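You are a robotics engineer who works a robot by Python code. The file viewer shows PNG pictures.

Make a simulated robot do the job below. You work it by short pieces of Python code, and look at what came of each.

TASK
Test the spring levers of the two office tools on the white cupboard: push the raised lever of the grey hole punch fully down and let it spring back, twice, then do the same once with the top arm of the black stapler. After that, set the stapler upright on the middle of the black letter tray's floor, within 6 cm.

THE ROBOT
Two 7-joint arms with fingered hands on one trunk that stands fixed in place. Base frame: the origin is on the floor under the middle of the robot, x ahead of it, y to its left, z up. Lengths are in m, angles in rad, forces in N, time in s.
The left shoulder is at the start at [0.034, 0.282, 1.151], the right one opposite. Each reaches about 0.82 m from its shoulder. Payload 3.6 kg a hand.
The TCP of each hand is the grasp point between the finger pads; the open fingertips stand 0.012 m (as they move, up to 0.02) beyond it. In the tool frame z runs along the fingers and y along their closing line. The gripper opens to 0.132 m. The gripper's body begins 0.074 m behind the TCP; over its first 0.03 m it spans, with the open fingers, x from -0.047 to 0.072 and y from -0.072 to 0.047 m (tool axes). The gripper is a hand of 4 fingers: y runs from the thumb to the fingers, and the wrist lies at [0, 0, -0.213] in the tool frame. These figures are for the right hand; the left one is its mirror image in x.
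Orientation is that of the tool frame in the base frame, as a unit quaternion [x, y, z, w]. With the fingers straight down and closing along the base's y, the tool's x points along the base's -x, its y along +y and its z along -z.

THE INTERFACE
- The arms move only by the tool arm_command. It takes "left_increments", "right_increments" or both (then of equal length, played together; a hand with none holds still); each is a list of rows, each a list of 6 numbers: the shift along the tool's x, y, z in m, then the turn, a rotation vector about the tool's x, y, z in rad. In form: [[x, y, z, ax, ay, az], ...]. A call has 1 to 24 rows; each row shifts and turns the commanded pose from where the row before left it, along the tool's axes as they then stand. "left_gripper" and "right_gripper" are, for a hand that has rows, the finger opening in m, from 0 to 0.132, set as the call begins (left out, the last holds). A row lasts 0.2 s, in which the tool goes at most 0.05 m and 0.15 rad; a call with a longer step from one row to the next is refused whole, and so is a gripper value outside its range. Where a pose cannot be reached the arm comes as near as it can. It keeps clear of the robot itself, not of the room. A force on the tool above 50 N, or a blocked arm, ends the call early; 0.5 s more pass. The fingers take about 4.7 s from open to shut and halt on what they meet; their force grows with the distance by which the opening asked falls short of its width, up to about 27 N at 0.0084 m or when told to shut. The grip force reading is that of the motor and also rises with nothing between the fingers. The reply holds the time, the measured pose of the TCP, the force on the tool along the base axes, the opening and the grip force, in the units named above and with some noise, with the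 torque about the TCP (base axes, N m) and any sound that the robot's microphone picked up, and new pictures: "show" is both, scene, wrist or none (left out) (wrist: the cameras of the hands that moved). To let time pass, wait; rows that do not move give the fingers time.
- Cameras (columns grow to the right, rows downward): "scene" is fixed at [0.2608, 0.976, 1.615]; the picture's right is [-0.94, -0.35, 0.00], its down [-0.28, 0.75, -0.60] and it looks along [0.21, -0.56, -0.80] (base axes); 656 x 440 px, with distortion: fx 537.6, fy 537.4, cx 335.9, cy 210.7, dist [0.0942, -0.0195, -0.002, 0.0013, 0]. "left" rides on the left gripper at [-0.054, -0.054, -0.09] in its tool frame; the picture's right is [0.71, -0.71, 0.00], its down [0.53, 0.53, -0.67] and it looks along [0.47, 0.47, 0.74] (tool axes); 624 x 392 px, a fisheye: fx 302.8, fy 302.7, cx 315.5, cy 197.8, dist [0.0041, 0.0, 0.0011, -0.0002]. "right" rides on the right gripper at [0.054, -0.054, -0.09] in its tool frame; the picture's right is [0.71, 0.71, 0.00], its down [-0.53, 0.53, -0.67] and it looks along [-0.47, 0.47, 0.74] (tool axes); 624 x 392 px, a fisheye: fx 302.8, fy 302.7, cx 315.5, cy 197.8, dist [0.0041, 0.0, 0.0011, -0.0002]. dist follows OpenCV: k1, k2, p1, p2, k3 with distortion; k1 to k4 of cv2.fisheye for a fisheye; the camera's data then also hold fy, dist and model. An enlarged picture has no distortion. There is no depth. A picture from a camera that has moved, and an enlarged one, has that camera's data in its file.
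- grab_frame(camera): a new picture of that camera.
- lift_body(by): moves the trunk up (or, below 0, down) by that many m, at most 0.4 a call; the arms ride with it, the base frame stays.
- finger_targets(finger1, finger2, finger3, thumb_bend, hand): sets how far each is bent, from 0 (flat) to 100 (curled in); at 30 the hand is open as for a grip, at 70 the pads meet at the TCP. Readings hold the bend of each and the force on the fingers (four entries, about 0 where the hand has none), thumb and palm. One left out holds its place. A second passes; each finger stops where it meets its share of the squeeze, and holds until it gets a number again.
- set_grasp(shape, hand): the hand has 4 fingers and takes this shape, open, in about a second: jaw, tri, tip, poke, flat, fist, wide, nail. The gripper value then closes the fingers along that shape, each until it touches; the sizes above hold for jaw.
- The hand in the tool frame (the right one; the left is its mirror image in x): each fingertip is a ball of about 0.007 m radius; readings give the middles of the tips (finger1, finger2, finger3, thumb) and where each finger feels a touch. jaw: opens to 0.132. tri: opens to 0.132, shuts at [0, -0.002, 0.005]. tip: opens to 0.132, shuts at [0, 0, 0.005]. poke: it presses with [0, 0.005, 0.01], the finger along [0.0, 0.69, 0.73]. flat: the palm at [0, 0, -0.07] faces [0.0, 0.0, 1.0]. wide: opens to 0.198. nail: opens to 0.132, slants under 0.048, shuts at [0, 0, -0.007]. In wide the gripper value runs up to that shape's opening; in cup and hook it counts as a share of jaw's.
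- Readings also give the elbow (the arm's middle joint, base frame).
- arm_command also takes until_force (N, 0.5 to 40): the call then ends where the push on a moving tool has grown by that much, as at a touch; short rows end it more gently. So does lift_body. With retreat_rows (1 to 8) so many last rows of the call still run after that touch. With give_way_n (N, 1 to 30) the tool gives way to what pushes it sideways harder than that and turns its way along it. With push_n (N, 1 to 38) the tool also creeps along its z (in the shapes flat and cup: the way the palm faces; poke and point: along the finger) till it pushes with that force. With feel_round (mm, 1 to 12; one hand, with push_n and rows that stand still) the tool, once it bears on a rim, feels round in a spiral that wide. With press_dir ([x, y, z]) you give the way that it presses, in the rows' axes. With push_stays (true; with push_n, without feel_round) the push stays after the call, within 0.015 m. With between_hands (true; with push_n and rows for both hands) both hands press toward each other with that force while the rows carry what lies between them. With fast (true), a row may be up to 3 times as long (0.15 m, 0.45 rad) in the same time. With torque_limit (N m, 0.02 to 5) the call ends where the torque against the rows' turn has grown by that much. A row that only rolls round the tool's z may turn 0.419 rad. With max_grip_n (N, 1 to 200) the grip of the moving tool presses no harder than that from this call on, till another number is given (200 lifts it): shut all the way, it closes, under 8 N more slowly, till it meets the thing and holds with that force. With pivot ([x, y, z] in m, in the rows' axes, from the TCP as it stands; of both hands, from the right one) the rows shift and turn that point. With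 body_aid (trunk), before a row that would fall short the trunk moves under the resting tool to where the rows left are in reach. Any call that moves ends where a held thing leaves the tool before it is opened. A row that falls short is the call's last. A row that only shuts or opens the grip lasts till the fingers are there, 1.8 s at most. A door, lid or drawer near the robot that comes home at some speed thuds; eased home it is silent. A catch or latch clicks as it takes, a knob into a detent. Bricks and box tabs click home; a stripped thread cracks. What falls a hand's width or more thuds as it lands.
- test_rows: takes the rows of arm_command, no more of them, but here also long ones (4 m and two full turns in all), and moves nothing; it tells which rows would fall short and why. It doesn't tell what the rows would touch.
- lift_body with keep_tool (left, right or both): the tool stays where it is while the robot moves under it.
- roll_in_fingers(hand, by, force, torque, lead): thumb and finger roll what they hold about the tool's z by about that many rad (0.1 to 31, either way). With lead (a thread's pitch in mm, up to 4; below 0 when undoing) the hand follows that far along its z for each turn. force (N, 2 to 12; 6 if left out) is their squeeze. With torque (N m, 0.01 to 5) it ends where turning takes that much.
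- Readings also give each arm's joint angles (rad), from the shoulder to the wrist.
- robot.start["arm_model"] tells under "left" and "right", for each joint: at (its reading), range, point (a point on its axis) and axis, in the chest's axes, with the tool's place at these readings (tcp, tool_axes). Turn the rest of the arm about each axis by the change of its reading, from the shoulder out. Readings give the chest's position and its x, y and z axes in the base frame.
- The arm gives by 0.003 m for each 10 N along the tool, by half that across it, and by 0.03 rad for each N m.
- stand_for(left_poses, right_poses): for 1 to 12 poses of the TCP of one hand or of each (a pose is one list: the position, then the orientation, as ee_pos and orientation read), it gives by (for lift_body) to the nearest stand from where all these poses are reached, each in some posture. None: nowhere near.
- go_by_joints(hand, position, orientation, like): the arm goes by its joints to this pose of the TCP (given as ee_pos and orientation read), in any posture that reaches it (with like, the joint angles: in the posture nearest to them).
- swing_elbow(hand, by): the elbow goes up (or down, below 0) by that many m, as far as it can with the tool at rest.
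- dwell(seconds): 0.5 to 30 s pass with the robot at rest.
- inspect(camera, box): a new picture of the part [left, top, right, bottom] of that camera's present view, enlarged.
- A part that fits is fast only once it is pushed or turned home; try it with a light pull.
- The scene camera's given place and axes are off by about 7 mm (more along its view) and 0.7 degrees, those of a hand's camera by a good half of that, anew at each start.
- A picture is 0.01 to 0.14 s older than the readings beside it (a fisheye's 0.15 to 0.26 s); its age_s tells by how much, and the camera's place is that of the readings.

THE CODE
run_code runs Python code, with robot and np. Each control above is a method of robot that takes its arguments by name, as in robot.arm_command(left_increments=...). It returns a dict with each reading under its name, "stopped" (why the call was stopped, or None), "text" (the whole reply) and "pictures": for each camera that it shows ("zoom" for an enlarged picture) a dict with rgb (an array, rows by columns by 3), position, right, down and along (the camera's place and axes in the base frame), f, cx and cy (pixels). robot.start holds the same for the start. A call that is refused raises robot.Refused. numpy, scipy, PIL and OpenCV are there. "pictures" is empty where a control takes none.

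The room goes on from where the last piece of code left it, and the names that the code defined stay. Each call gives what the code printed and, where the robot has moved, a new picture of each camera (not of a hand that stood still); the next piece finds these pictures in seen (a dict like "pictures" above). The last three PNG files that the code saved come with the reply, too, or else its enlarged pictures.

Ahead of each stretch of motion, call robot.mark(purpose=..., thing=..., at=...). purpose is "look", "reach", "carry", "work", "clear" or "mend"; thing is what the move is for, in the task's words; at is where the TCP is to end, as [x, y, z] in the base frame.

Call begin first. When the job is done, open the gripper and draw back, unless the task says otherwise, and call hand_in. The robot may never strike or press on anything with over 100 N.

Request:
begin()

```text
The code runs in /workdir/runs/start0.
time_s: 0.0
left_ee_pos: [0.2847, 0.3903, 1.0695]
left_orientation: [0.0, 1.0, 0.0, 0.0]
left_wrist_force: [0.0, -0.7, -0.4]
left_moment: [0.01, -0.01, -0.01]
left_width: 0.1318
left_gripper_force: 0.0
left_shape: jaw
left_bend: [30.0, 30.0, 30.0, 30.0]
left_finger forces: [0.1, 0.0, 0.0, 0.0, 0.0, 0.0]
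left_fingertips: [[-0.0732, 0.0, 0.0045], [-0.0001, 0.0733, 0.0051], [0.0732, 0.0, 0.0046], [0.0001, -0.0732, 0.0049]]
left_joint angles: [0.431, 1.778, 0.016, 2.279, -1.14, 1.726, -0.738]
left_elbow: [0.074, 0.5815, 1.2297]
right_ee_pos: [0.3489, 0.0562, 1.1009]
right_orientation: [0.001, 1.0, 0.0, -0.001]
right_wrist_force: [0.5, 0.1, -0.3]
right_moment: [-0.01, 0.01, 0.04]
right_width: 0.1319
right_gripper_force: 0.1
right_shape: jaw
right_bend: [30.0, 30.0, 30.0, 30.0]
right_finger forces: [0.0, 0.1, 0.1, 0.0, 0.0, 0.1]
right_fingertips: [[0.0723, -0.0005, 0.0053], [0.0002, 0.0728, 0.0063], [-0.072, -0.0002, 0.0044], [-0.0008, -0.0729, 0.0052]]
right_joint angles: [1.733, 0.234, -0.913, 1.538, 1.672, -1.92, 0.113]
right_elbow: [0.3505, -0.2131, 1.2138]
trunk travel left (down, up): [-0.425, 0.25]
chest position: [0.0054, -0.0004, 1.1487]
chest axes: [[0.9996, -0.0002, -0.0292], [0.0002, 1.0, -0.0001], [0.0292, 0.0001, 0.9996]]
at 0 s; pictures: scene, right, left
```

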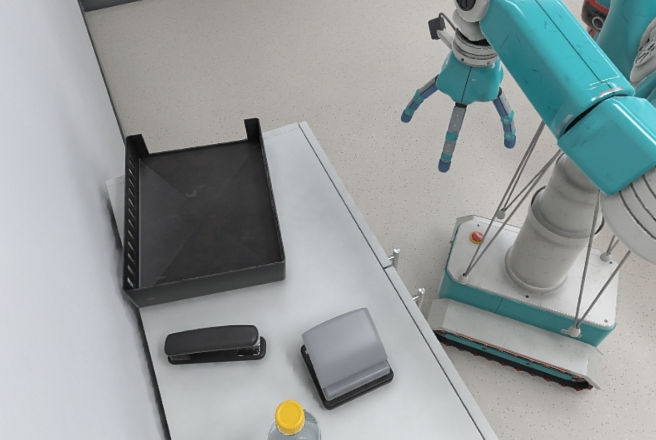

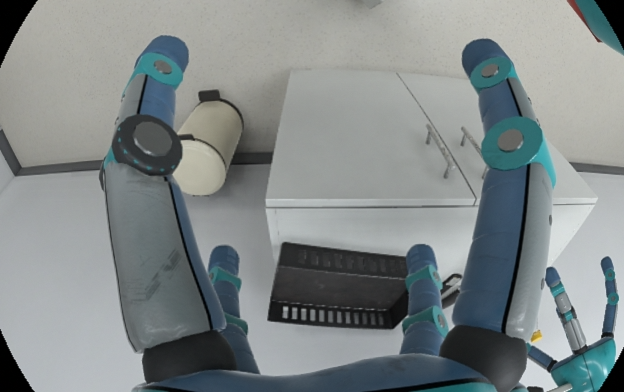

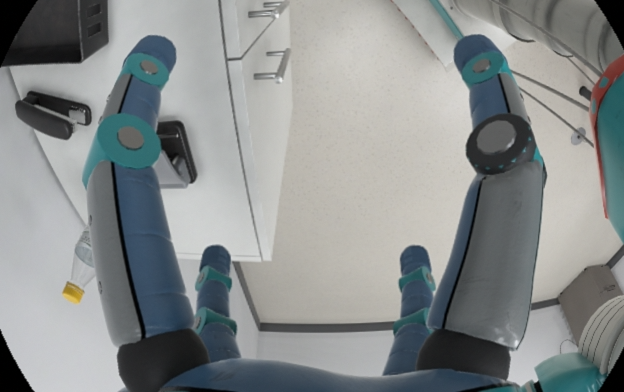

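```python
import numpy as np, cv2, json
from PIL import Image
st=robot.start
print(st.keys())
for k,p in st['pictures'].items():
    print(k,{a:(b if a!='rgb' else b.shape) for a,b in p.items()})
print(json.dumps(st['arm_model'],default=lambda o:o.tolist()))
z1=robot.inspect(camera='scene',box=[280,290,420,420])
print(z1['text'])
z2=robot.inspect(camera='scene',box=[145,295,285,390])
z3=robot.inspect(camera='scene',box=[90,100,330,320])
for z in (z1,z2,z3):
    print({a:(b if a!='rgb' else b.shape) for a,b in z['pictures']['zoom'].items()})
```

```text
dict_keys(['stopped', 'text', 'time_s', 'left_ee_pos', 'left_orientation', 'left_wrist_force', 'left_moment', 'left_width', 'left_gripper_force', 'left_shape', 'left_bend', 'left_finger forces', 'left_fingertips', 'left_joint angles', 'left_elbow', 'right_ee_pos', 'right_orientation', 'right_wrist_force', 'right_moment', 'right_width', 'right_gripper_force', 'right_shape', 'right_bend', 'right_finger forces', 'right_fingertips', 'right_joint angles', 'right_elbow', 'trunk travel left (down, up)', 'chest position', 'chest axes', 'pictures', 'arm_model'])
scene {'position': array([0.2608, 0.976 , 1.615 ]), 'right': array([-0.9362, -0.3515,  0.    ]), 'down': array([-0.2807,  0.7478, -0.6016]), 'along': array([ 0.2114, -0.5633, -0.7988]), 'f': 537.6, 'cx': 335.9, 'cy': 210.7, 'fy': 537.4, 'dist': array([ 0.0942, -0.0195, -0.002 ,  0.0013,  0.    ]), 'model': 'radial', 'age_s': 0.087, 'rgb': (440, 656, 3)}
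right {'position': array([0.2938, 0.0037, 1.1902]), 'right': array([-7.065e-01,  7.077e-01,  4.000e-04]), 'down': array([0.5269, 0.5256, 0.6679]), 'along': array([ 0.4725,  0.472 , -0.7443]), 'f': 302.8, 'cx': 315.5, 'cy': 197.8, 'fy': 302.7, 'dist': array([ 0.0041,  0.    ,  0.0011, -0.0002]), 'model': 'fisheye', 'age_s': 0.183, 'rgb': (392, 624, 3)}
left {'position': array([0.3384, 0.3363, 1.1611]), 'right': array([-7.078e-01, -7.064e-01,  3.000e-04]), 'down': array([-0.5261,  0.5275,  0.6671]), 'along': array([-0.4714,  0.4721, -0.745 ]), 'f': 302.8, 'cx': 315.5, 'cy': 197.8, 'fy': 302.7, 'dist': array([ 0.0041,  0.    ,  0.0011, -0.0002]), 'model': 'fisheye', 'age_s': 0.215, 'rgb': (392, 624, 3)}
{"left": {"at": [0.43057, 1.77832, 0.01571, 2.27923, -1.139, 1.72665, -0.73827], "range": [[-1.15192, 2.96706], [-0.40143, 2.56563], [-2.56563, 2.56563], [0.03491, 2.51327], [-2.86234, 2.86234], [-2.00713, 2.00713], [-3.00197, 3.00197]], "point": [[0.0191, 0.2145, 0.0015], [0.0275, 0.282, 0.0033], [0.0311, 0.3733, 0.0233], [0.0658, 0.5828, 0.0821], [0.1446, 0.5347, 0.1108], [0.2738, 0.3916, 0.145], [0.2754, 0.3916, 0.09]], "axis": [[0.0002, -0.9553, -0.2956], [0.9084, -0.1234, 0.3994], [-0.0384, -0.9761, -0.2141], [0.4304, 0.1772, -0.885], [-0.6598, 0.7309, -0.1745], [0.7395, 0.6728, 0.0216], [-0.0292, 0.0, 0.9996]], "slides": [false, false, false, false, false, false, false], "tcp": [0.28, 0.3916, -0.0678], "tool_axes": [[-0.9996, 0.0003, -0.0292], [0.0003, 1.0, 0.0], [0.0292, 0.0, -0.9996]]}, "right": {"at": [1.73259, 0.23405, -0.91298, 1.53676, 1.67185, -1.92039, 0.11327], "range": [[-1.15192, 2.96706], [-0.40143, 2.56563], [-2.56563, 2.56563], [0.03491, 2.51327], [-2.86234, 2.86234], [-2.00713, 2.00713], [-3.00197, 3.00197]], "point": [[0.0191, -0.2147, 0.0015], [0.039,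 -0.2758, 0.0238], [0.1311, -0.2654, 0.0364], [0.3418, -0.2142, 0.0756], [0.3599, -0.1259, 0.1105], [0.337, 0.0569, 0.177], [0.3386, 0.0569, 0.122]], "axis": [[-0.0002, -0.9554, 0.2955], [0.1618, -0.2916, -0.9428], [0.9847, 0.1105, 0.1349], [-0.0884, -0.3502, 0.9325], [-0.1167, 0.9334, 0.3395], [0.9931, 0.1138, 0.0286], [0.0288, 0.0001, -0.9996]], "slides": [false, false, false, false, false, false, false], "tcp": [0.3432, 0.0569, -0.0358], "tool_axes": [[-0.9996, -0.0007, -0.0288], [-0.0007, 1.0, 0.0001], [0.0288, 0.0001, -0.9996]]}}
3.47 times; it has an f, cx and cy of its own
{'position': array([0.2608, 0.976 , 1.615 ]), 'right': array([-0.9362, -0.3515,  0.    ]), 'down': array([-0.2807,  0.7478, -0.6016]), 'along': array([ 0.2114, -0.5633, -0.7988]), 'f': 1863.8, 'cx': 279.6, 'cy': -274.2, 'age_s': 0.087, 'rgb': (444, 656, 3)}
{'position': array([0.2608, 0.976 , 1.615 ]), 'right': array([-0.9362, -0.3515,  0.    ]), 'down': array([-0.2807,  0.7478, -0.6016]), 'along': array([ 0.2114, -0.5633, -0.7988]), 'f': 2529.4, 'cx': 890.7, 'cy': -393.1, 'age_s': 0.087, 'rgb': (444, 656, 3)}
{'position': array([0.2608, 0.976 , 1.615 ]), 'right': array([-0.9362, -0.3515,  0.    ]), 'down': array([-0.2807,  0.7478, -0.6016]), 'along': array([ 0.2114, -0.5633, -0.7988]), 'f': 1088.1, 'cx': 578.6, 'cy': 222.9, 'age_s': 0.087, 'rgb': (444, 656, 3)}
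at 0 s; pictures: 002_zoom.png, 003_zoom.png, 004_zoom.png
```

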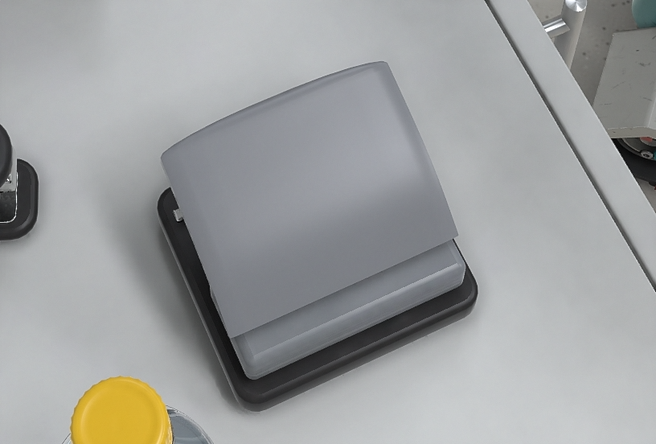

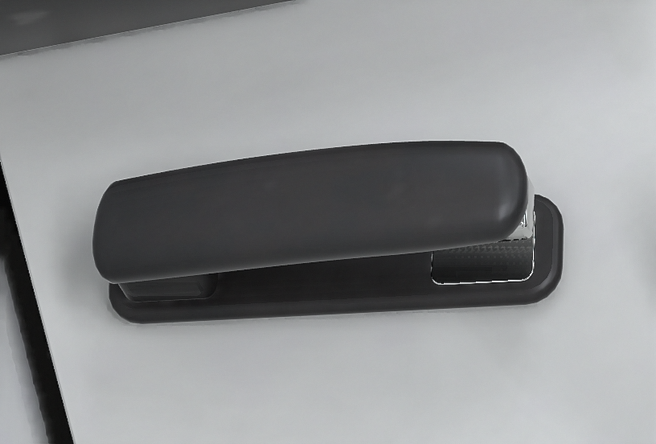

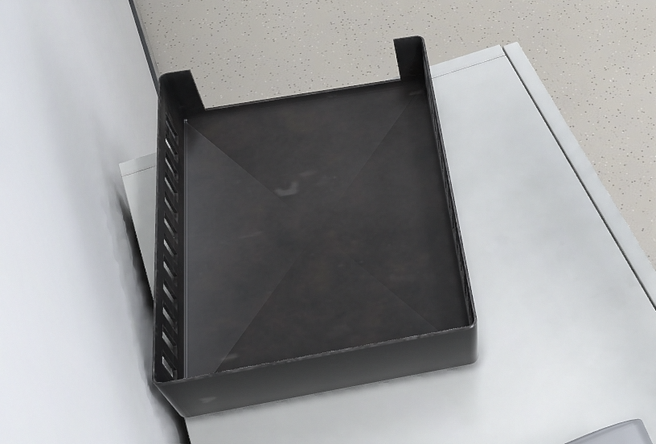

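```python
S_punch=z1['pictures']['zoom'];S_stap=z2['pictures']['zoom'];S_tray=z3['pictures']['zoom']
L1=robot.inspect(camera='left',box=[0,60,130,160])['pictures']['zoom']
L2=robot.inspect(camera='left',box=[120,90,260,210])['pictures']['zoom']
R1=robot.inspect(camera='right',box=[250,185,480,345])['pictures']['zoom']
for z in (L1,L2,R1):
    print({a:(b if a!='rgb' else b.shape) for a,b in z.items()})
```

```text
{'position': array([0.3384, 0.3363, 1.1611]), 'right': array([-7.078e-01, -7.064e-01,  3.000e-04]), 'down': array([-0.5261,  0.5275,  0.6671]), 'along': array([-0.4714,  0.4721, -0.745 ]), 'f': 311.9, 'cx': 668.7, 'cy': 668.7, 'age_s': 0.215, 'rgb': (624, 624, 3)}
{'position': array([0.3384, 0.3363, 1.1611]), 'right': array([-7.078e-01, -7.064e-01,  3.000e-04]), 'down': array([-0.5261,  0.5275,  0.6671]), 'along': array([-0.4714,  0.4721, -0.745 ]), 'f': 1027.7, 'cx': 814.4, 'cy': 512.2, 'age_s': 0.215, 'rgb': (624, 624, 3)}
{'position': array([0.2938, 0.0037, 1.1902]), 'right': array([-7.065e-01,  7.077e-01,  4.000e-04]), 'down': array([0.5269, 0.5256, 0.6679]), 'along': array([ 0.4725,  0.472 , -0.7443]), 'f': 691.4, 'cx': 165.1, 'cy': 122.7, 'age_s': 0.183, 'rgb': (624, 624, 3)}
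at 0 s; pictures: 005_zoom.png, 006_zoom.png, 007_zoom.png
```

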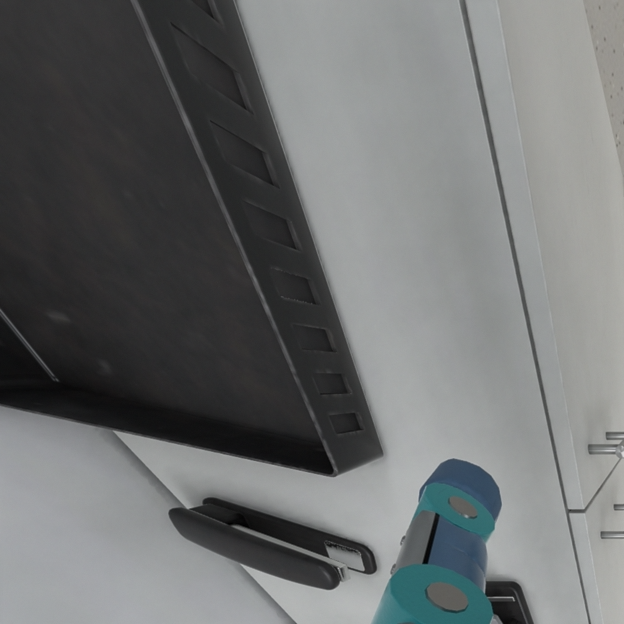

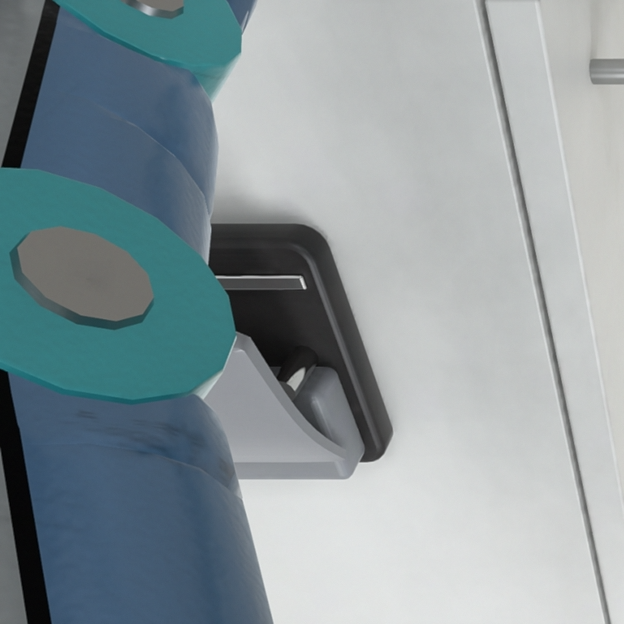

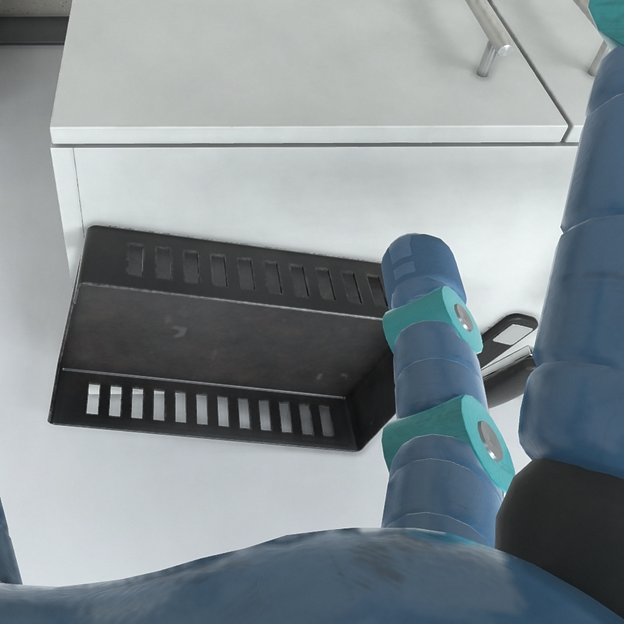

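```python
from scipy.spatial.transform import Rotation as Rot
np.set_printoptions(precision=4,suppress=True)
def ray(p,u,v):
    m=p.get('model')
    K=np.array([[p['f'],0,p['cx']],[0,p.get('fy',p['f']),p['cy']],[0,0,1.]])
    pt=np.array([[[u,v]]],float)
    if m=='fisheye': x,y=cv2.fisheye.undistortPoints(pt,K,np.array(p['dist'],float))[0,0]
    elif m=='radial': x,y=cv2.undistortPoints(pt,K,np.array(p['dist'],float))[0,0]
    else: x,y=(u-p['cx'])/p['f'],(v-p['cy'])/p['f']
    d=x*np.array(p['right'])+y*np.array(p['down'])+np.array(p['along'])
    return np.array(p['position'],float),d/np.linalg.norm(d)
def proj(p,P):
    P=np.atleast_2d(P)-np.array(p['position'])
    c=np.stack([P@np.array(p['right']),P@np.array(p['down']),P@np.array(p['along'])],1)
    m=p.get('model')
    K=np.array([[p['f'],0,p['cx']],[0,p.get('fy',p['f']),p['cy']],[0,0,1.]])
    if m=='fisheye':
        r=np.hypot(c[:,0],c[:,1]);th=np.arctan2(r,c[:,2]);k=p['dist']
        td=th*(1+k[0]*th**2+k[1]*th**4+k[2]*th**6+k[3]*th**8)
        return np.stack([K[0,0]*td*c[:,0]/r+K[0,2],K[1,1]*td*c[:,1]/r+K[1,2]],1)
    if m=='radial': return cv2.projectPoints(c,np.zeros(3),np.zeros(3),K,np.array(p['dist'],float))[0][:,0]
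    return np.stack([p['f']*c[:,0]/c[:,2]+p['cx'],p['f']*c[:,1]/c[:,2]+p['cy']],1)
def tri(*obs):
    A=np.zeros((3,3));b=np.zeros(3);rs=[ray(*o) for o in obs]
    for o,d in rs:
        M=np.eye(3)-np.outer(d,d);A+=M;b+=M@o
    P=np.linalg.solve(A,b)
    return P,[round(float(np.linalg.norm(np.cross(P-o,d))),4) for o,d in rs]
def onz(p,u,v,z):
    o,d=ray(p,u,v);return o+d*(z-o[2])/d[2]
S0=st['pictures']['scene'];L0=st['pictures']['left'];R0=st['pictures']['right']
print('door gap',tri((L1,568,512),(R1,564,141),(S0,384,268)))
print('cup corner',tri((S_tray,519,43),(R1,51,128)))
print('tray top',tri((S_tray,474,325),(L1,335,474)))
print('tray bot',tri((S_tray,476,362),(L1,383,456)))
print('tray top far +y',tri((S_tray,155,382),(R1,360,451)))
print('tray top far -y',tri((S_tray,160,75),(R1,49,422)))
print('tray top near -y',tri((S_tray,423,37),(R1,79,282)))
print('spot',tri((S_tray,290,190),(R1,181,332)))
print('anvil front +y',tri((S_stap,533,279),(L1,364,572),(R1,535,328)))
print('anvil rear +y',tri((S_stap,432,284),(R1,510,345)))
print('bottle cap',tri((S0,290,414),(L0,72,296)))
```

```text
door gap (array([0.3453, 0.4863, 0.7963]), [0.0028, 0.0089, 0.0085])
cup corner (array([0.6179, 0.1964, 0.7944]), [0.0053, 0.0053])
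tray top (array([0.5013, 0.5707, 0.8586]), [0.0027, 0.0027])
tray bot (array([0.5054, 0.5691, 0.7935]), [0.0027, 0.0027])
tray top far +y (array([0.7034, 0.7113, 0.8659]), [0.0081, 0.0081])
tray top far -y (array([0.8936, 0.4249, 0.8628]), [0.0055, 0.0055])
tray top near -y (array([0.681 , 0.2864, 0.8614]), [0.0051, 0.0051])
spot (array([0.7407, 0.4677, 0.8041]), [0.0057, 0.0057])
anvil front +y (array([0.4798, 0.7112, 0.8066]), [0.0077, 0.0028, 0.0094])
anvil rear +y (array([0.5108, 0.7256, 0.8077]), [0.007, 0.007])
bottle cap (array([0.3654, 0.8265, 1.011 ]), [0.0048, 0.0048])
at 0 s; pictures: none, as the robot has not moved
```

```python
S_hand=robot.inspect(camera='scene',box=[385,75,535,185])['pictures']['zoom']
R_lh=robot.inspect(camera='right',box=[510,240,624,360])['pictures']['zoom']
S_door=robot.inspect(camera='scene',box=[350,230,470,320])['pictures']['zoom']
for z in (S_hand,R_lh,S_door):
    print({a:(b if a!='rgb' else b.shape) for a,b in z.items()})
```

```text
{'position': array([0.2608, 0.976 , 1.615 ]), 'right': array([-0.9362, -0.3515,  0.    ]), 'down': array([-0.2807,  0.7478, -0.6016]), 'along': array([ 0.2114, -0.5633, -0.7988]), 'f': 2180.3, 'cx': -169.0, 'cy': 545.9, 'age_s': 0.087, 'rgb': (444, 656, 3)}
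{'position': array([0.2938, 0.0037, 1.1902]), 'right': array([-0.7065,  0.7077,  0.0004]), 'down': array([0.5269, 0.5256, 0.6679]), 'along': array([ 0.4725,  0.472 , -0.7443]), 'f': 314.9, 'cx': -51.5, 'cy': -51.5, 'age_s': 0.183, 'rgb': (624, 624, 3)}
{'position': array([0.2608, 0.976 , 1.615 ]), 'right': array([-0.9362, -0.3515,  0.    ]), 'down': array([-0.2807,  0.7478, -0.6016]), 'along': array([ 0.2114, -0.5633, -0.7988]), 'f': 2655.4, 'cx': -35.8, 'cy': -95.1, 'age_s': 0.087, 'rgb': (444, 656, 3)}
at 0 s; pictures: 008_zoom.png, 009_zoom.png, 010_zoom.png
```

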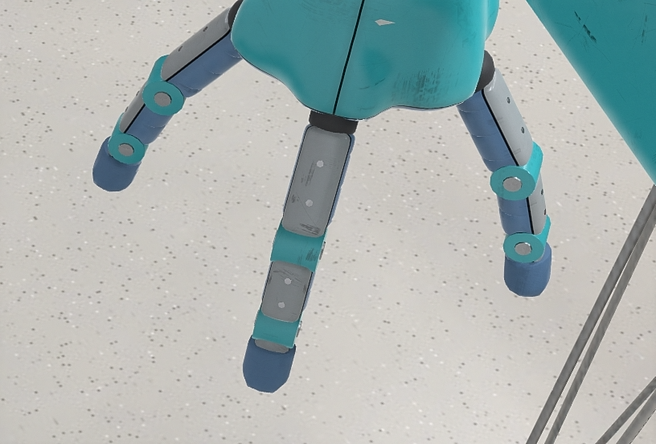

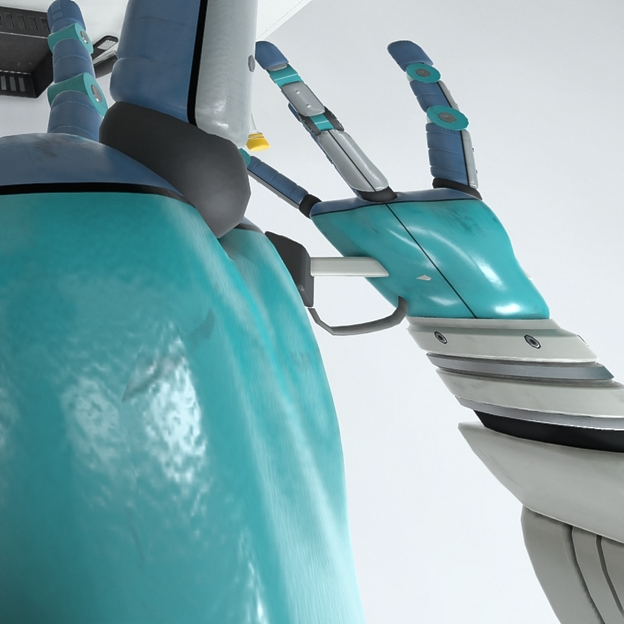

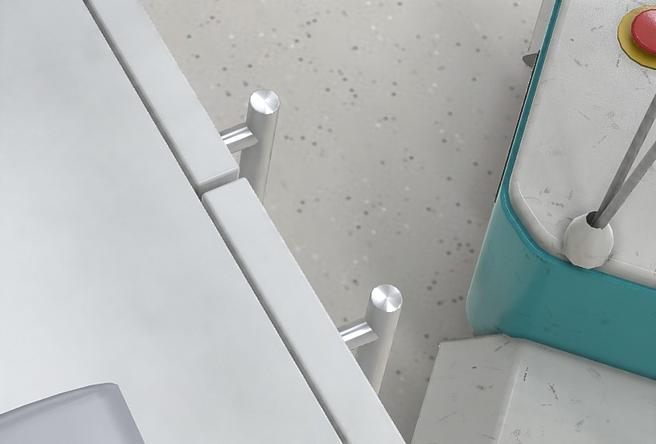

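```python
def topview(p,z,x0,x1,y0,y1,res=0.001,name=None,grid=0.05):
    xs=np.arange(x1,x0,-res);ys=np.arange(y1,y0,-res)
    Y,X=np.meshgrid(ys,xs)
    P=np.stack([X.ravel(),Y.ravel(),np.full(X.size,z)],1)
    uv=proj(p,P).reshape(X.shape+(2,)).astype(np.float32)
    im=cv2.remap(np.ascontiguousarray(p['rgb']),uv[...,0],uv[...,1],cv2.INTER_CUBIC)
    for x in np.arange(np.ceil(x0/grid)*grid,x1,grid):
        r=int((x1-x)/res);cv2.line(im,(0,r),(im.shape[1],r),(255,80,80),1);cv2.putText(im,'x%.2f'%x,(2,r-2),0,0.35,(255,0,0),1)
    for y in np.arange(np.ceil(y0/grid)*grid,y1,grid):
        c=int((y1-y)/res);cv2.line(im,(c,0),(c,im.shape[0]),(80,80,255),1);cv2.putText(im,'y%.2f'%y,(c+2,10),0,0.35,(0,0,255),1)
    if name: Image.fromarray(im).save(name)
    return im
topview(S0,0.80,0.1,0.95,0.15,1.0,name='top.png')
Image.fromarray(L0['rgb']).resize((1248,784),Image.BICUBIC).save('L0.png')
Image.fromarray(R0['rgb']).resize((1248,784),Image.BICUBIC).save('R0.png')
```

```text
at 0 s; pictures: top.png, L0.png, R0.png
```

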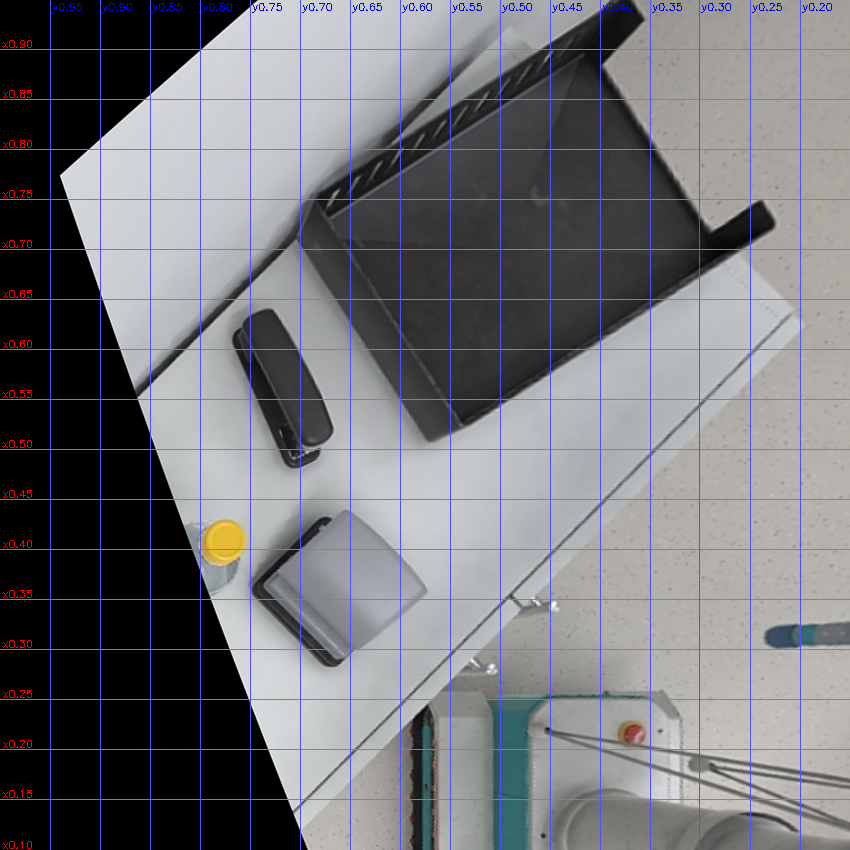

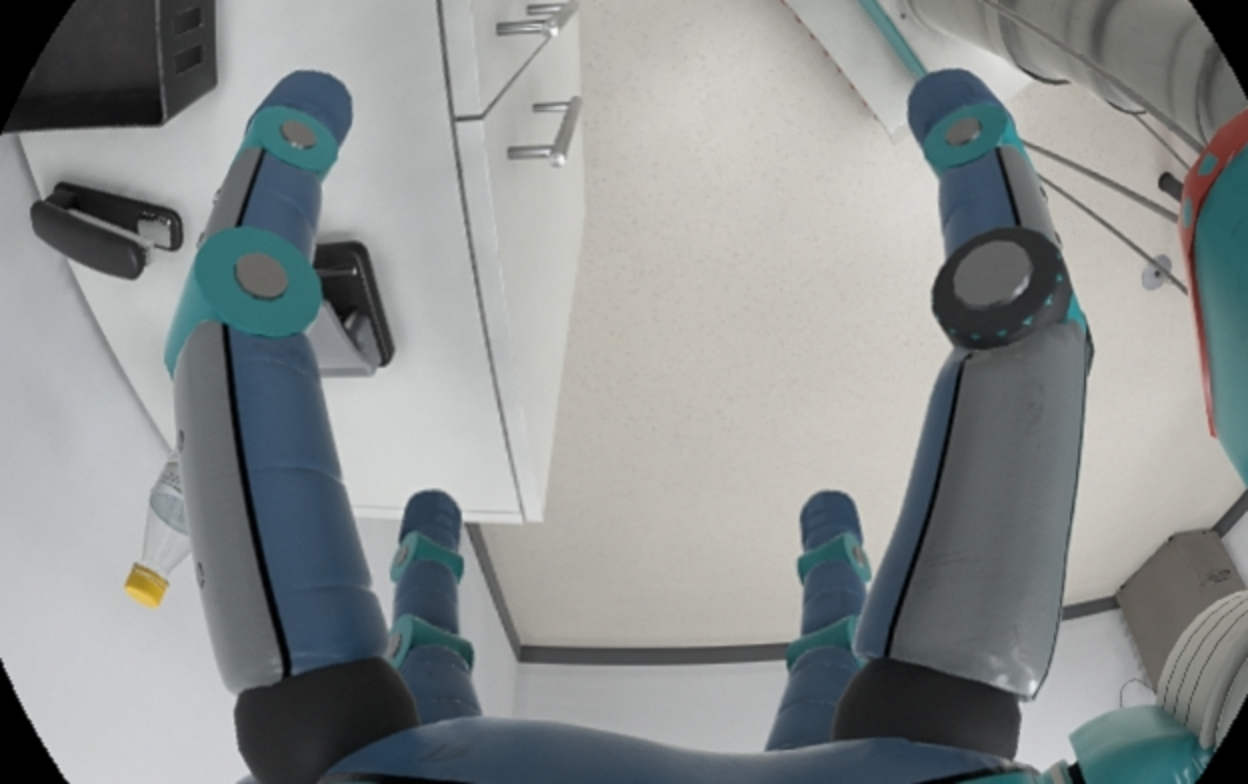

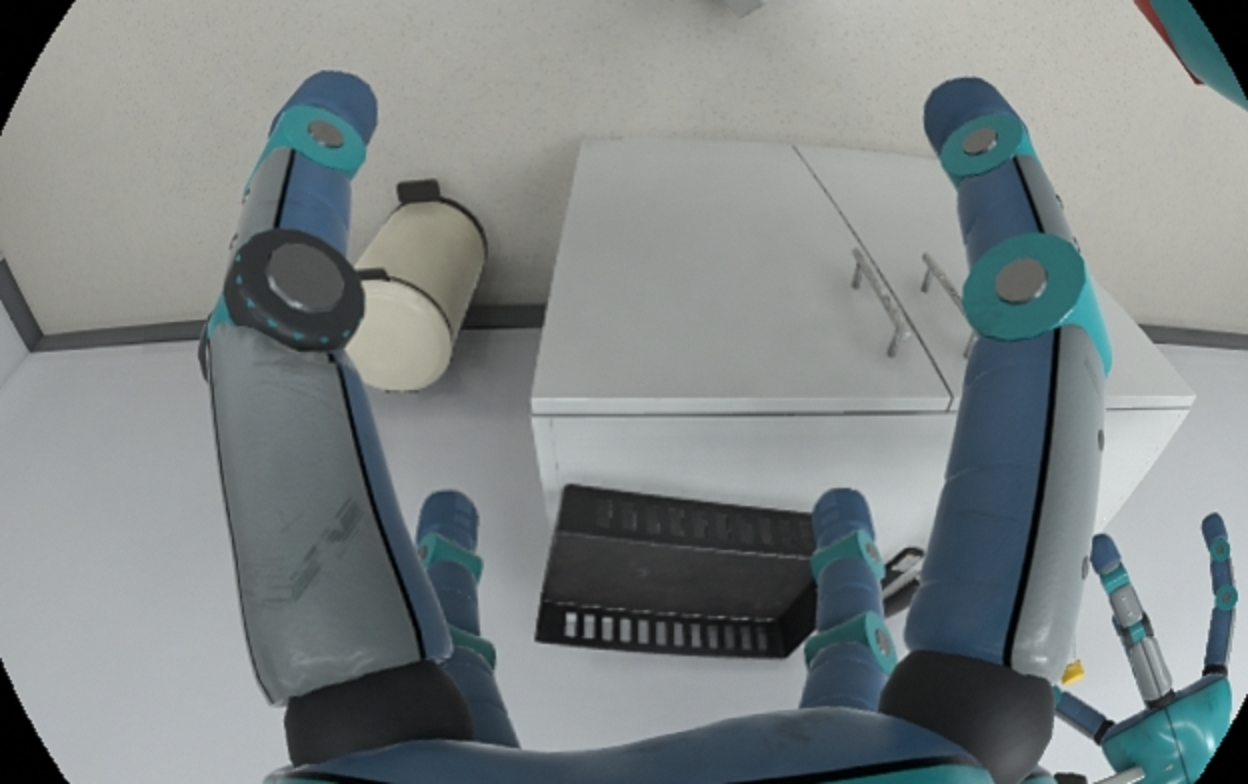

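```python
from scipy.optimize import least_squares
def tips(r,h):
    R=Rot.from_quat(r[h+'_orientation']).as_matrix()
    return np.array(r[h+'_ee_pos'])+np.array(r[h+'_fingertips'])@R.T
tr=tips(st,'right');tl=tips(st,'left')
print(proj(S_hand,tr));print(proj(R_lh,tl));print(proj(L0,tl)*2+.5);print(proj(R0,tr)*2+.5)
def corr(p,c):
    q=dict(p);M=np.stack([p['right'],p['down'],p['along']],1)
    M2=M@Rot.from_rotvec(c[3:6]).as_matrix()
    q['position']=np.array(p['position'])+M@c[:3];q['right'],q['down'],q['along']=M2.T
    return q
h=lambda u,v:((u-.5)/2,(v-.5)/2)
known=[('S',S_hand,tr[2],(113,175),1.0),('S',S_hand,tr[1],(266,373),1.0),('S',S_hand,tr[0],(527,279),1.0),
 ('R',R_lh,tl[3],(267,51),1.5),('R',R_lh,tl[2],(401,50),1.5),
 ('L',L0,tl[1],h(433,511),3),('L',L0,tl[2],h(830,511),3),('R',R0,tr[2],h(451,511),3),('R',R0,tr[1],h(841,509),3)]
pts={
'gap_in':[('L',L1,(568,512)),('R',R1,(564,142)),('S',S_door,(200,194))],
'gap_out':[('L',L1,(585,511.5)),('R',R1,(570,124)),('S',S_door,(242,176))],
'corner':[('S',S_tray,(519,43)),('R',R1,(51,128))],
'corner2':[('L',L0,h(542,521)),('R',R0,h(1195,398))],
'h1':[('S',S_door,(264,101)),('L',L0,h(553,29)),('R',R0,h(905,336))],
'h2':[('S',S_door,(386,298)),('L',L0,h(559,160))],
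'tray_t1':[('S',S_tray,(474,325)),('L',L1,(335,474))],
'tray_b1':[('S',S_tray,(476,362)),('L',L1,(383,456))],
'tray_t2':[('S',S_tray,(155,382)),('R',R1,(360,451))],
'tray_t3':[('S',S_tray,(160,75)),('R',R1,(49,422))],
'tray_t4':[('S',S_tray,(423,37)),('R',R1,(79,282))],
'spot':[('S',S_tray,(290,190)),('R',R1,(181,332))],
'spot2':[('S',S_tray,(231,357)),('R',R1,(345,376)),('L',L1,(102,367))],
'anvil1':[('S',S_stap,(533,279)),('L',L1,(364,572)),('R',R1,(535,328))],
'cap':[('S',S0,(290,414)),('L',L0,h(143,592)),('R',R_lh,(259,146))],
}
def BA(known,pts,same=[('gap_in','gap_out','corner','corner2'),('tray_t1','tray_t2','tray_t3','tray_t4')]):
    names=list(pts);P0=np.array([tri(*[(p,)+tuple(uv) for c,p,uv in pts[n]])[0] for n in names])
    idx={'S':0,'L':1,'R':2};sig={'S':1/537,'L':1/303,'R':1/303}
    def ang(c,p,uv,P,C):
        q=corr(p,C[idx[c]]);o,d=ray(q,*uv);e=P-o;e/=np.linalg.norm(e);return np.cross(d,e)/sig[c]
    def f(x):
        C=x[:18].reshape(3,6);P=x[18:].reshape(-1,3);r=[]
        r+=list(C[0,:3]/np.array([.005,.005,.008]))+list(C[0,3:]/0.009)
        for i in(1,2): r+=list(C[i,:3]/.003)+list(C[i,3:]/0.005)
        for c,p,X,uv,s in known: r+=list(ang(c,p,uv,X,C)/s)
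        for n,X in zip(names,P):
            for c,p,uv in pts[n]: r+=list(ang(c,p,uv,X,C)/0.7)
        for g in same:
            z=np.array([P[names.index(n),2] for n in g]);r+=list((z-z.mean())/0.001)
        return np.array(r)
    s=least_squares(f,np.r_[np.zeros(18),P0.ravel()],loss='soft_l1',x_scale=0.005)
    C=s.x[:18].reshape(3,6);P=s.x[18:].reshape(-1,3)
    print(C,s.cost)
    for n,X in zip(names,P): print(n,X,[round(float(np.linalg.norm(ang(c,p,uv,X,C))),1) for c,p,uv in pts[n]])
    print([round(float(np.linalg.norm(ang(c,p,uv,X,C))),1) for c,p,X,uv,s in known])
    return C
C=BA(known,pts)
```

```text
[[ 549.6311 -339.1724]
 [ 346.05   -279.4683]
 [ 222.5343 -403.8791]
 [ 414.8614 -453.0143]]
[[183.4383 106.3368]
 [289.4242 105.6755]
 [389.4966  49.7379]
 [251.6851  49.4374]]
[[327.6994 128.0088]
 [440.3274 509.4127]
 [821.8341 510.5753]
 [932.5138 126.7535]]
[[924.086  129.1252]
 [816.0359 511.049 ]
 [434.0571 514.3367]
 [315.1017 134.949 ]]
[[-0.0103 -0.0051 -0.0153  0.0085  0.014  -0.0452]
 [ 0.0017  0.0002 -0.0036  0.0134 -0.0008  0.0002]
 [-0.0044  0.0008  0.     -0.0078 -0.0138 -0.0031]] 503.3542328481847
gap_in [0.3492 0.4744 0.8047] [0.2, 0.5, 0.1]
gap_out [0.3372 0.461  0.8045] [0.3, 0.4, 0.4]
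corner [0.624  0.1877 0.8046] [2.8, 3.0]
corner2 [0.0661 0.7325 0.8046] [0.5, 0.8]
h1 [0.3436 0.3988 0.7627] [0.4, 0.7, 0.5]
h2 [0.2774 0.4641 0.7636] [1.3, 0.8]
tray_t1 [0.501  0.5626 0.8634] [0.5, 0.4]
tray_b1 [0.5043 0.5603 0.7995] [0.5, 0.4]
tray_t2 [0.7091 0.7091 0.8633] [0.4, 0.8]
tray_t3 [0.9057 0.4238 0.8629] [0.8, 0.7]
tray_t4 [0.6907 0.2813 0.8635] [3.3, 1.4]
spot [0.7483 0.4624 0.8053] [0.2, 0.3]
spot2 [0.6803 0.6472 0.8112] [6.6, 1.3, 0.7]
anvil1 [0.4831 0.7026 0.8075] [1.9, 1.2, 0.6]
cap [0.3645 0.8204 1.0101] [0.4, 0.4, 0.5]
[116.4, 132.5, 116.9, 1.9, 2.0, 3.2, 8.8, 3.7, 2.6]
at 0 s; pictures: none, as the robot has not moved
```

```python
print(proj(S_hand,tl))
known=[('S',S_hand,tl[0],(113,175),1.0),('S',S_hand,tl[1],(266,373),1.0),('S',S_hand,tl[2],(527,279),1.0),
 ('R',R_lh,tl[3],(267,51),1.5),('R',R_lh,tl[2],(401,50),1.5),
 ('L',L0,tl[1],h(433,511),5),('L',L0,tl[2],h(830,511),5),('R',R0,tr[2],h(451,511),5),('R',R0,tr[1],h(841,509),5)]
pts.pop('spot2')
C=BA(known,pts)
```

```text
[[148.3823 174.9789]
 [299.5604 371.5166]
 [555.0489 278.1244]
 [390.3979  96.1689]]
[[ 0.0107  0.0014  0.0029  0.0025  0.0011 -0.0021]
 [-0.0004  0.0001  0.0044  0.      0.0007  0.    ]
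 [-0.0049  0.      0.0015  0.0006 -0.0026  0.0026]] 8.782574380919806
gap_in [0.3432 0.4842 0.7965] [0.3, 0.3, 0.2]
gap_out [0.3311 0.471  0.796 ] [0.1, 0.4, 0.3]
corner [0.6125 0.1898 0.7967] [0.3, 0.3]
corner2 [0.0529 0.7508 0.7966] [0.3, 0.5]
h1 [0.3373 0.4089 0.751 ] [0.1, 0.5, 0.5]
h2 [0.271  0.4754 0.7515] [0.1, 0.0]
tray_t1 [0.4921 0.5667 0.8628] [0.2, 0.1]
tray_b1 [0.4961 0.5655 0.7992] [0.2, 0.2]
tray_t2 [0.7017 0.7021 0.8629] [0.3, 0.6]
tray_t3 [0.8883 0.4158 0.8626] [0.2, 0.4]
tray_t4 [0.6753 0.2783 0.8627] [0.1, 0.1]
spot [0.7363 0.4587 0.8037] [0.1, 0.2]
anvil1 [0.4766 0.7051 0.8076] [0.1, 0.4, 0.4]
cap [0.3595 0.8206 1.0099] [0.1, 0.2, 0.4]
[1.2, 0.3, 0.6, 2.3, 0.3, 1.8, 1.5, 2.9, 2.4]
at 0 s; pictures: none, as the robot has not moved
```

```python
cS=lambda p:corr(p,C[0]);cL=lambda p:corr(p,C[1]);cR=lambda p:corr(p,C[2])
ZT=0.797
Sp=cS(S_punch);Ss=cS(S_stap);l1=cL(L1);l2=cL(L2);r1=cR(R1)
print('lever tip corner near',tri((Sp,386,61),(l2,243,333)))
print('lever hinge corner near',tri((Sp,458,236),(l2,347,478)))
for z in (0.84,0.85,0.86,0.87,0.88,0.89,0.9):
    print(z,[onz(Sp,u,v,z)[:2] for u,v in [(386,61),(161,155),(458,236),(229,338)]])
print('base',[onz(Sp,u,v,ZT+0.008) for u,v in [(155,190),(245,415),(484,300)]])
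print('base L',[onz(l2,u,v,ZT+0.004) for u,v in [(318,224),(215,223),(400,455)]])
L3=robot.inspect(camera='left',box=[10,80,100,150])['pictures']['zoom']
L4=robot.inspect(camera='left',box=[145,115,215,195])['pictures']['zoom']
R2=robot.inspect(camera='right',box=[425,260,485,320])['pictures']['zoom']
for z in (L3,L4,R2):
    print({a:z[a] for a in ('f','cx','cy')})
```

```text
lever tip corner near (array([0.34  , 0.6   , 0.8663]), [0.001, 0.001])
lever hinge corner near (array([0.2844, 0.656 , 0.844 ]), [0.002, 0.002])
0.84 [array([0.3421, 0.5868]), array([0.4205, 0.6655]), array([0.2865, 0.6547]), array([0.3625, 0.7305])]
0.85 [array([0.3409, 0.5918]), array([0.4183, 0.6695]), array([0.2861, 0.6588]), array([0.3611, 0.7336])]
0.86 [array([0.3398, 0.5968]), array([0.4161, 0.6734]), array([0.2856, 0.6629]), array([0.3596, 0.7367])]
0.87 [array([0.3386, 0.6018]), array([0.4139, 0.6774]), array([0.2851, 0.667 ]), array([0.3582, 0.7399])]
0.88 [array([0.3374, 0.6068]), array([0.4117, 0.6814]), array([0.2847, 0.6711]), array([0.3567, 0.743 ])]
0.89 [array([0.3362, 0.6118]), array([0.4095, 0.6853]), array([0.2842, 0.6752]), array([0.3553, 0.7461])]
0.9 [array([0.335 , 0.6167]), array([0.4073, 0.6893]), array([0.2838, 0.6793]), array([0.3538, 0.7492])]
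base [array([0.4241, 0.6683, 0.805 ]), array([0.3491, 0.7477, 0.805 ]), array([0.2687, 0.6643, 0.805 ])]
base L [array([0.3432, 0.5932, 0.801 ]), array([0.3705, 0.6199, 0.801 ]), array([0.2648, 0.6704, 0.801 ])]
{'f': 729.7, 'cx': 1257.9, 'cy': 625.0}
{'f': 2041.9, 'cx': 1325.8, 'cy': 643.0}
{'f': 2199.5, 'cx': -844.3, 'cy': -457.6}
at 0 s; pictures: 011_zoom.png, 012_zoom.png, 013_zoom.png
```

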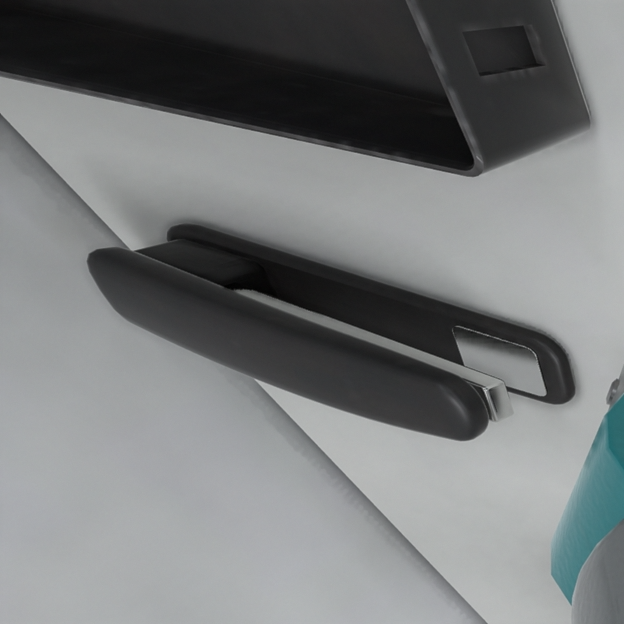

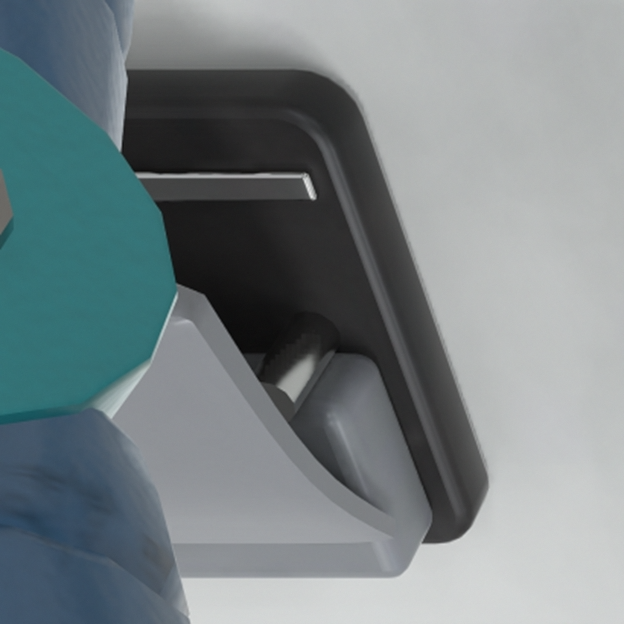

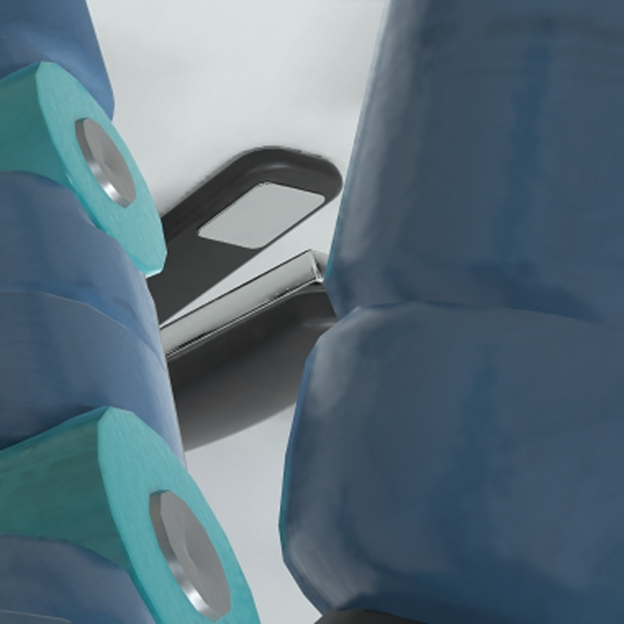

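```python
l3=cL(L3);l4=cL(L4);r2=cR(R2)
a1=tri((l3,452,324),(r2,195,233));a2=tri((l3,534,342),(r2,262,180));a3=tri((l3,548,398),(r2,329,196),(Ss,534,280));a4=tri((r2,252,252),(Ss,431,285))
for a in(a1,a2,a3,a4):print(a)
print('mag front',tri((l3,504,381),(r2,311,250)),tri((l3,490,388),(r2,320,281)))
print('base +y edge',onz(Ss,130,323,ZT+.002),onz(Ss,535,304,ZT+.002))
print('base -y edge',onz(l3,185,224,ZT+.002),onz(l3,545,333,ZT+.002))
print('lever',tri((Sp,386,61),(l4,178,285)),tri((Sp,386,61),(l4,172,320)),tri((Sp,458,236),(l4,400,577)))
for z in (.83,.84,.85,.86,.87):
    print(z,'S nose',onz(Ss,515,188,z),'L nose',onz(l3,468,418,z),'S tail',onz(Ss,102,228,z),'L tail',onz(l3,103,283,z))
```

```text
(array([0.5179, 0.6948, 0.8064]), [0.0001, 0.0001])
(array([0.486 , 0.6728, 0.811 ]), [0.0004, 0.0004])
(array([0.4767, 0.7049, 0.8065]), [0.0003, 0.0006, 0.0004])
(array([0.5089, 0.7182, 0.8064]), [0.0014, 0.0014])
mag front (array([0.4834, 0.6847, 0.8309]), [0.0001, 0.0001]) (array([0.4829, 0.681 , 0.8425]), [0.0009, 0.0009])
base +y edge [0.5972 0.7632 0.799 ] [0.4744 0.7098 0.799 ]
base -y edge [0.6131 0.7324 0.799 ] [0.4889 0.6757 0.799 ]
lever (array([0.3408, 0.6003, 0.8669]), [0.0019, 0.0019]) (array([0.3393, 0.6029, 0.8722]), [0.001, 0.001]) (array([0.284 , 0.656 , 0.8441]), [0.0023, 0.0023])
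0.83 S nose [0.4892 0.6861 0.83  ] L nose [0.492  0.7198 0.83  ] S tail [0.6093 0.7464 0.83  ] L tail [0.6135 0.7544 0.83  ]
0.84 S nose [0.4862 0.6898 0.84  ] L nose [0.4872 0.7082 0.84  ] S tail [0.6047 0.7493 0.84  ] L tail [0.6051 0.7418 0.84  ]
0.85 S nose [0.4831 0.6934 0.85  ] L nose [0.4825 0.6965 0.85  ] S tail [0.6001 0.7522 0.85  ] L tail [0.5966 0.7291 0.85  ]
0.86 S nose [0.4801 0.6971 0.86  ] L nose [0.4778 0.6849 0.86  ] S tail [0.5956 0.7551 0.86  ] L tail [0.5882 0.7164 0.86  ]
0.87 S nose [0.477  0.7007 0.87  ] L nose [0.473  0.6733 0.87  ] S tail [0.591  0.7579 0.87  ] L tail [0.5797 0.7037 0.87  ]
at 0 s; pictures: none, as the robot has not moved
```

```python
from scipy.spatial.transform import Slerp
D=np.deg2rad
def ori(cam_az,tilt=0,tilt_az=0):
    R=Rot.from_euler('z',D(cam_az+45))*Rot.from_quat([0,1,0,0])
    a=np.array([np.sin(D(tilt_az)),-np.cos(D(tilt_az)),0])
    return Rot.from_rotvec(a*D(tilt))*R
def rows_from(p,R,poses):
    rows=[];p=np.array(p,float)
    for q,Q in poses:
        rows.append(list(map(float,np.r_[R.inv().apply(np.array(q)-p),(R.inv()*Q).as_rotvec()])));p=np.array(q,float);R=Q
    return rows
def cur(r): return np.array(r['left_ee_pos']),Rot.from_quat(r['left_orientation'])
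p0,Q0=cur(st)
for tilt in (20,25,30,35,40):
    poses=[([0.365,0.651,0.91],ori(-45)),([0.37,0.646,0.84],ori(-45)),([0.495,0.70,0.90],ori(-66,tilt,24)),([0.495,0.70,0.84],ori(-66,tilt,24)),([0.545,0.721,0.83],ori(-66,tilt,24)),([0.545,0.721,0.94],ori(-66,tilt,24)),([0.692,0.492,0.94],ori(-72,tilt,18)),([0.692,0.492,0.835],ori(-72,tilt,18))]
    t=robot.test_rows(left_increments=rows_from(p0,Q0,poses))
    print(tilt,t['text'])
    print(robot.stand_for(left_poses=[list(p)+list(q.as_quat()) for p,q in poses])['text'])
for tilt in (0,5,10,15):
    print(tilt,robot.stand_for(left_poses=[[0.495,0.70,0.84]+list(ori(-66,tilt,24).as_quat())])['text'])
```

```text
20 left hand would fall short: row 5, 6, 7, 8 (row 5: the arm is stretched; short by 0.011 m and 0.0 rad; the last pose is in reach with the trunk moved by -0.1 m; with body_aid the robot looks for a place from which the rows are in reach)
left fingertips at the last pose, as now bent (base frame): [[0.756, 0.46, 0.85], [0.724, 0.558, 0.85], [0.632, 0.528, 0.815], [0.663, 0.43, 0.815]]
by: None
25 left hand would fall short: row 8 (row 8: the arm is stretched; short by 0.007 m and 0.0 rad; the last pose is in reach with the trunk moved by -0.05 m; with body_aid the robot looks for a place from which the rows are in reach)
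left fingertips at the last pose, as now bent (base frame): [[0.755, 0.459, 0.855], [0.723, 0.557, 0.855], [0.634, 0.529, 0.811], [0.666, 0.43, 0.811]]
by: None
30 every row is in reach
left fingertips at the last pose, as now bent (base frame): [[0.753, 0.459, 0.859], [0.721, 0.557, 0.859], [0.636, 0.529, 0.807], [0.668, 0.431, 0.807]]
by: None
35 every row is in reach
left fingertips at the last pose, as now bent (base frame): [[0.751, 0.458, 0.863], [0.719, 0.556, 0.863], [0.639, 0.53, 0.804], [0.67, 0.432, 0.804]]
by: -0.1
40 every row is in reach
left fingertips at the last pose, as now bent (base frame): [[0.749, 0.457, 0.867], [0.717, 0.555, 0.867], [0.642, 0.531, 0.8], [0.673, 0.433, 0.8]]
by: -0.1
0 by: None
5 by: None
10 by: None
15 by: -0.1
at 0 s; pictures: scene
```

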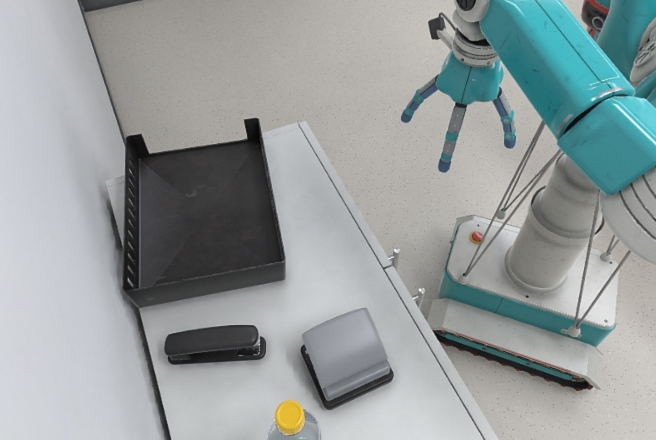

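```python
AM=st['arm_model']['left']
def fk(q,cp,cR_):
    R=np.eye(3);t=np.zeros(3);pts_=[]
    for i in range(7):
        a=np.array(AM['axis'][i]);a=a/np.linalg.norm(a);p=np.array(AM['point'][i])
        Ri=Rot.from_rotvec(a*(q[i]-AM['at'][i])).as_matrix()
        pts_.append(cp+cR_@(R@p+t))
        t=R@(p-Ri@p)+t;R=R@Ri
    return cp+cR_@(R@np.array(AM['tcp'])+t),cR_@R@np.array(AM['tool_axes']).T,pts_
cp0=np.array(st['chest position']);cA=np.array(st['chest axes']).T
print(fk(st['left_joint angles'],cp0,cA)[:2])
print(fk(st['left_joint angles'],cp0,cA.T)[:2])
```

```text
(array([0.2838, 0.3911, 1.0729]), array([[-1.0001,  0.0002,  0.0019],
       [ 0.0002,  1.    , -0.0003],
       [-0.0019, -0.0003, -1.0001]]))
(array([0.2876, 0.3912, 1.0893]), array([[-0.9982, -0.0002,  0.0602],
       [-0.0002,  1.    , -0.0001],
       [-0.0602, -0.0001, -0.9982]]))
at 0 s; pictures: none, as the robot has not moved
```

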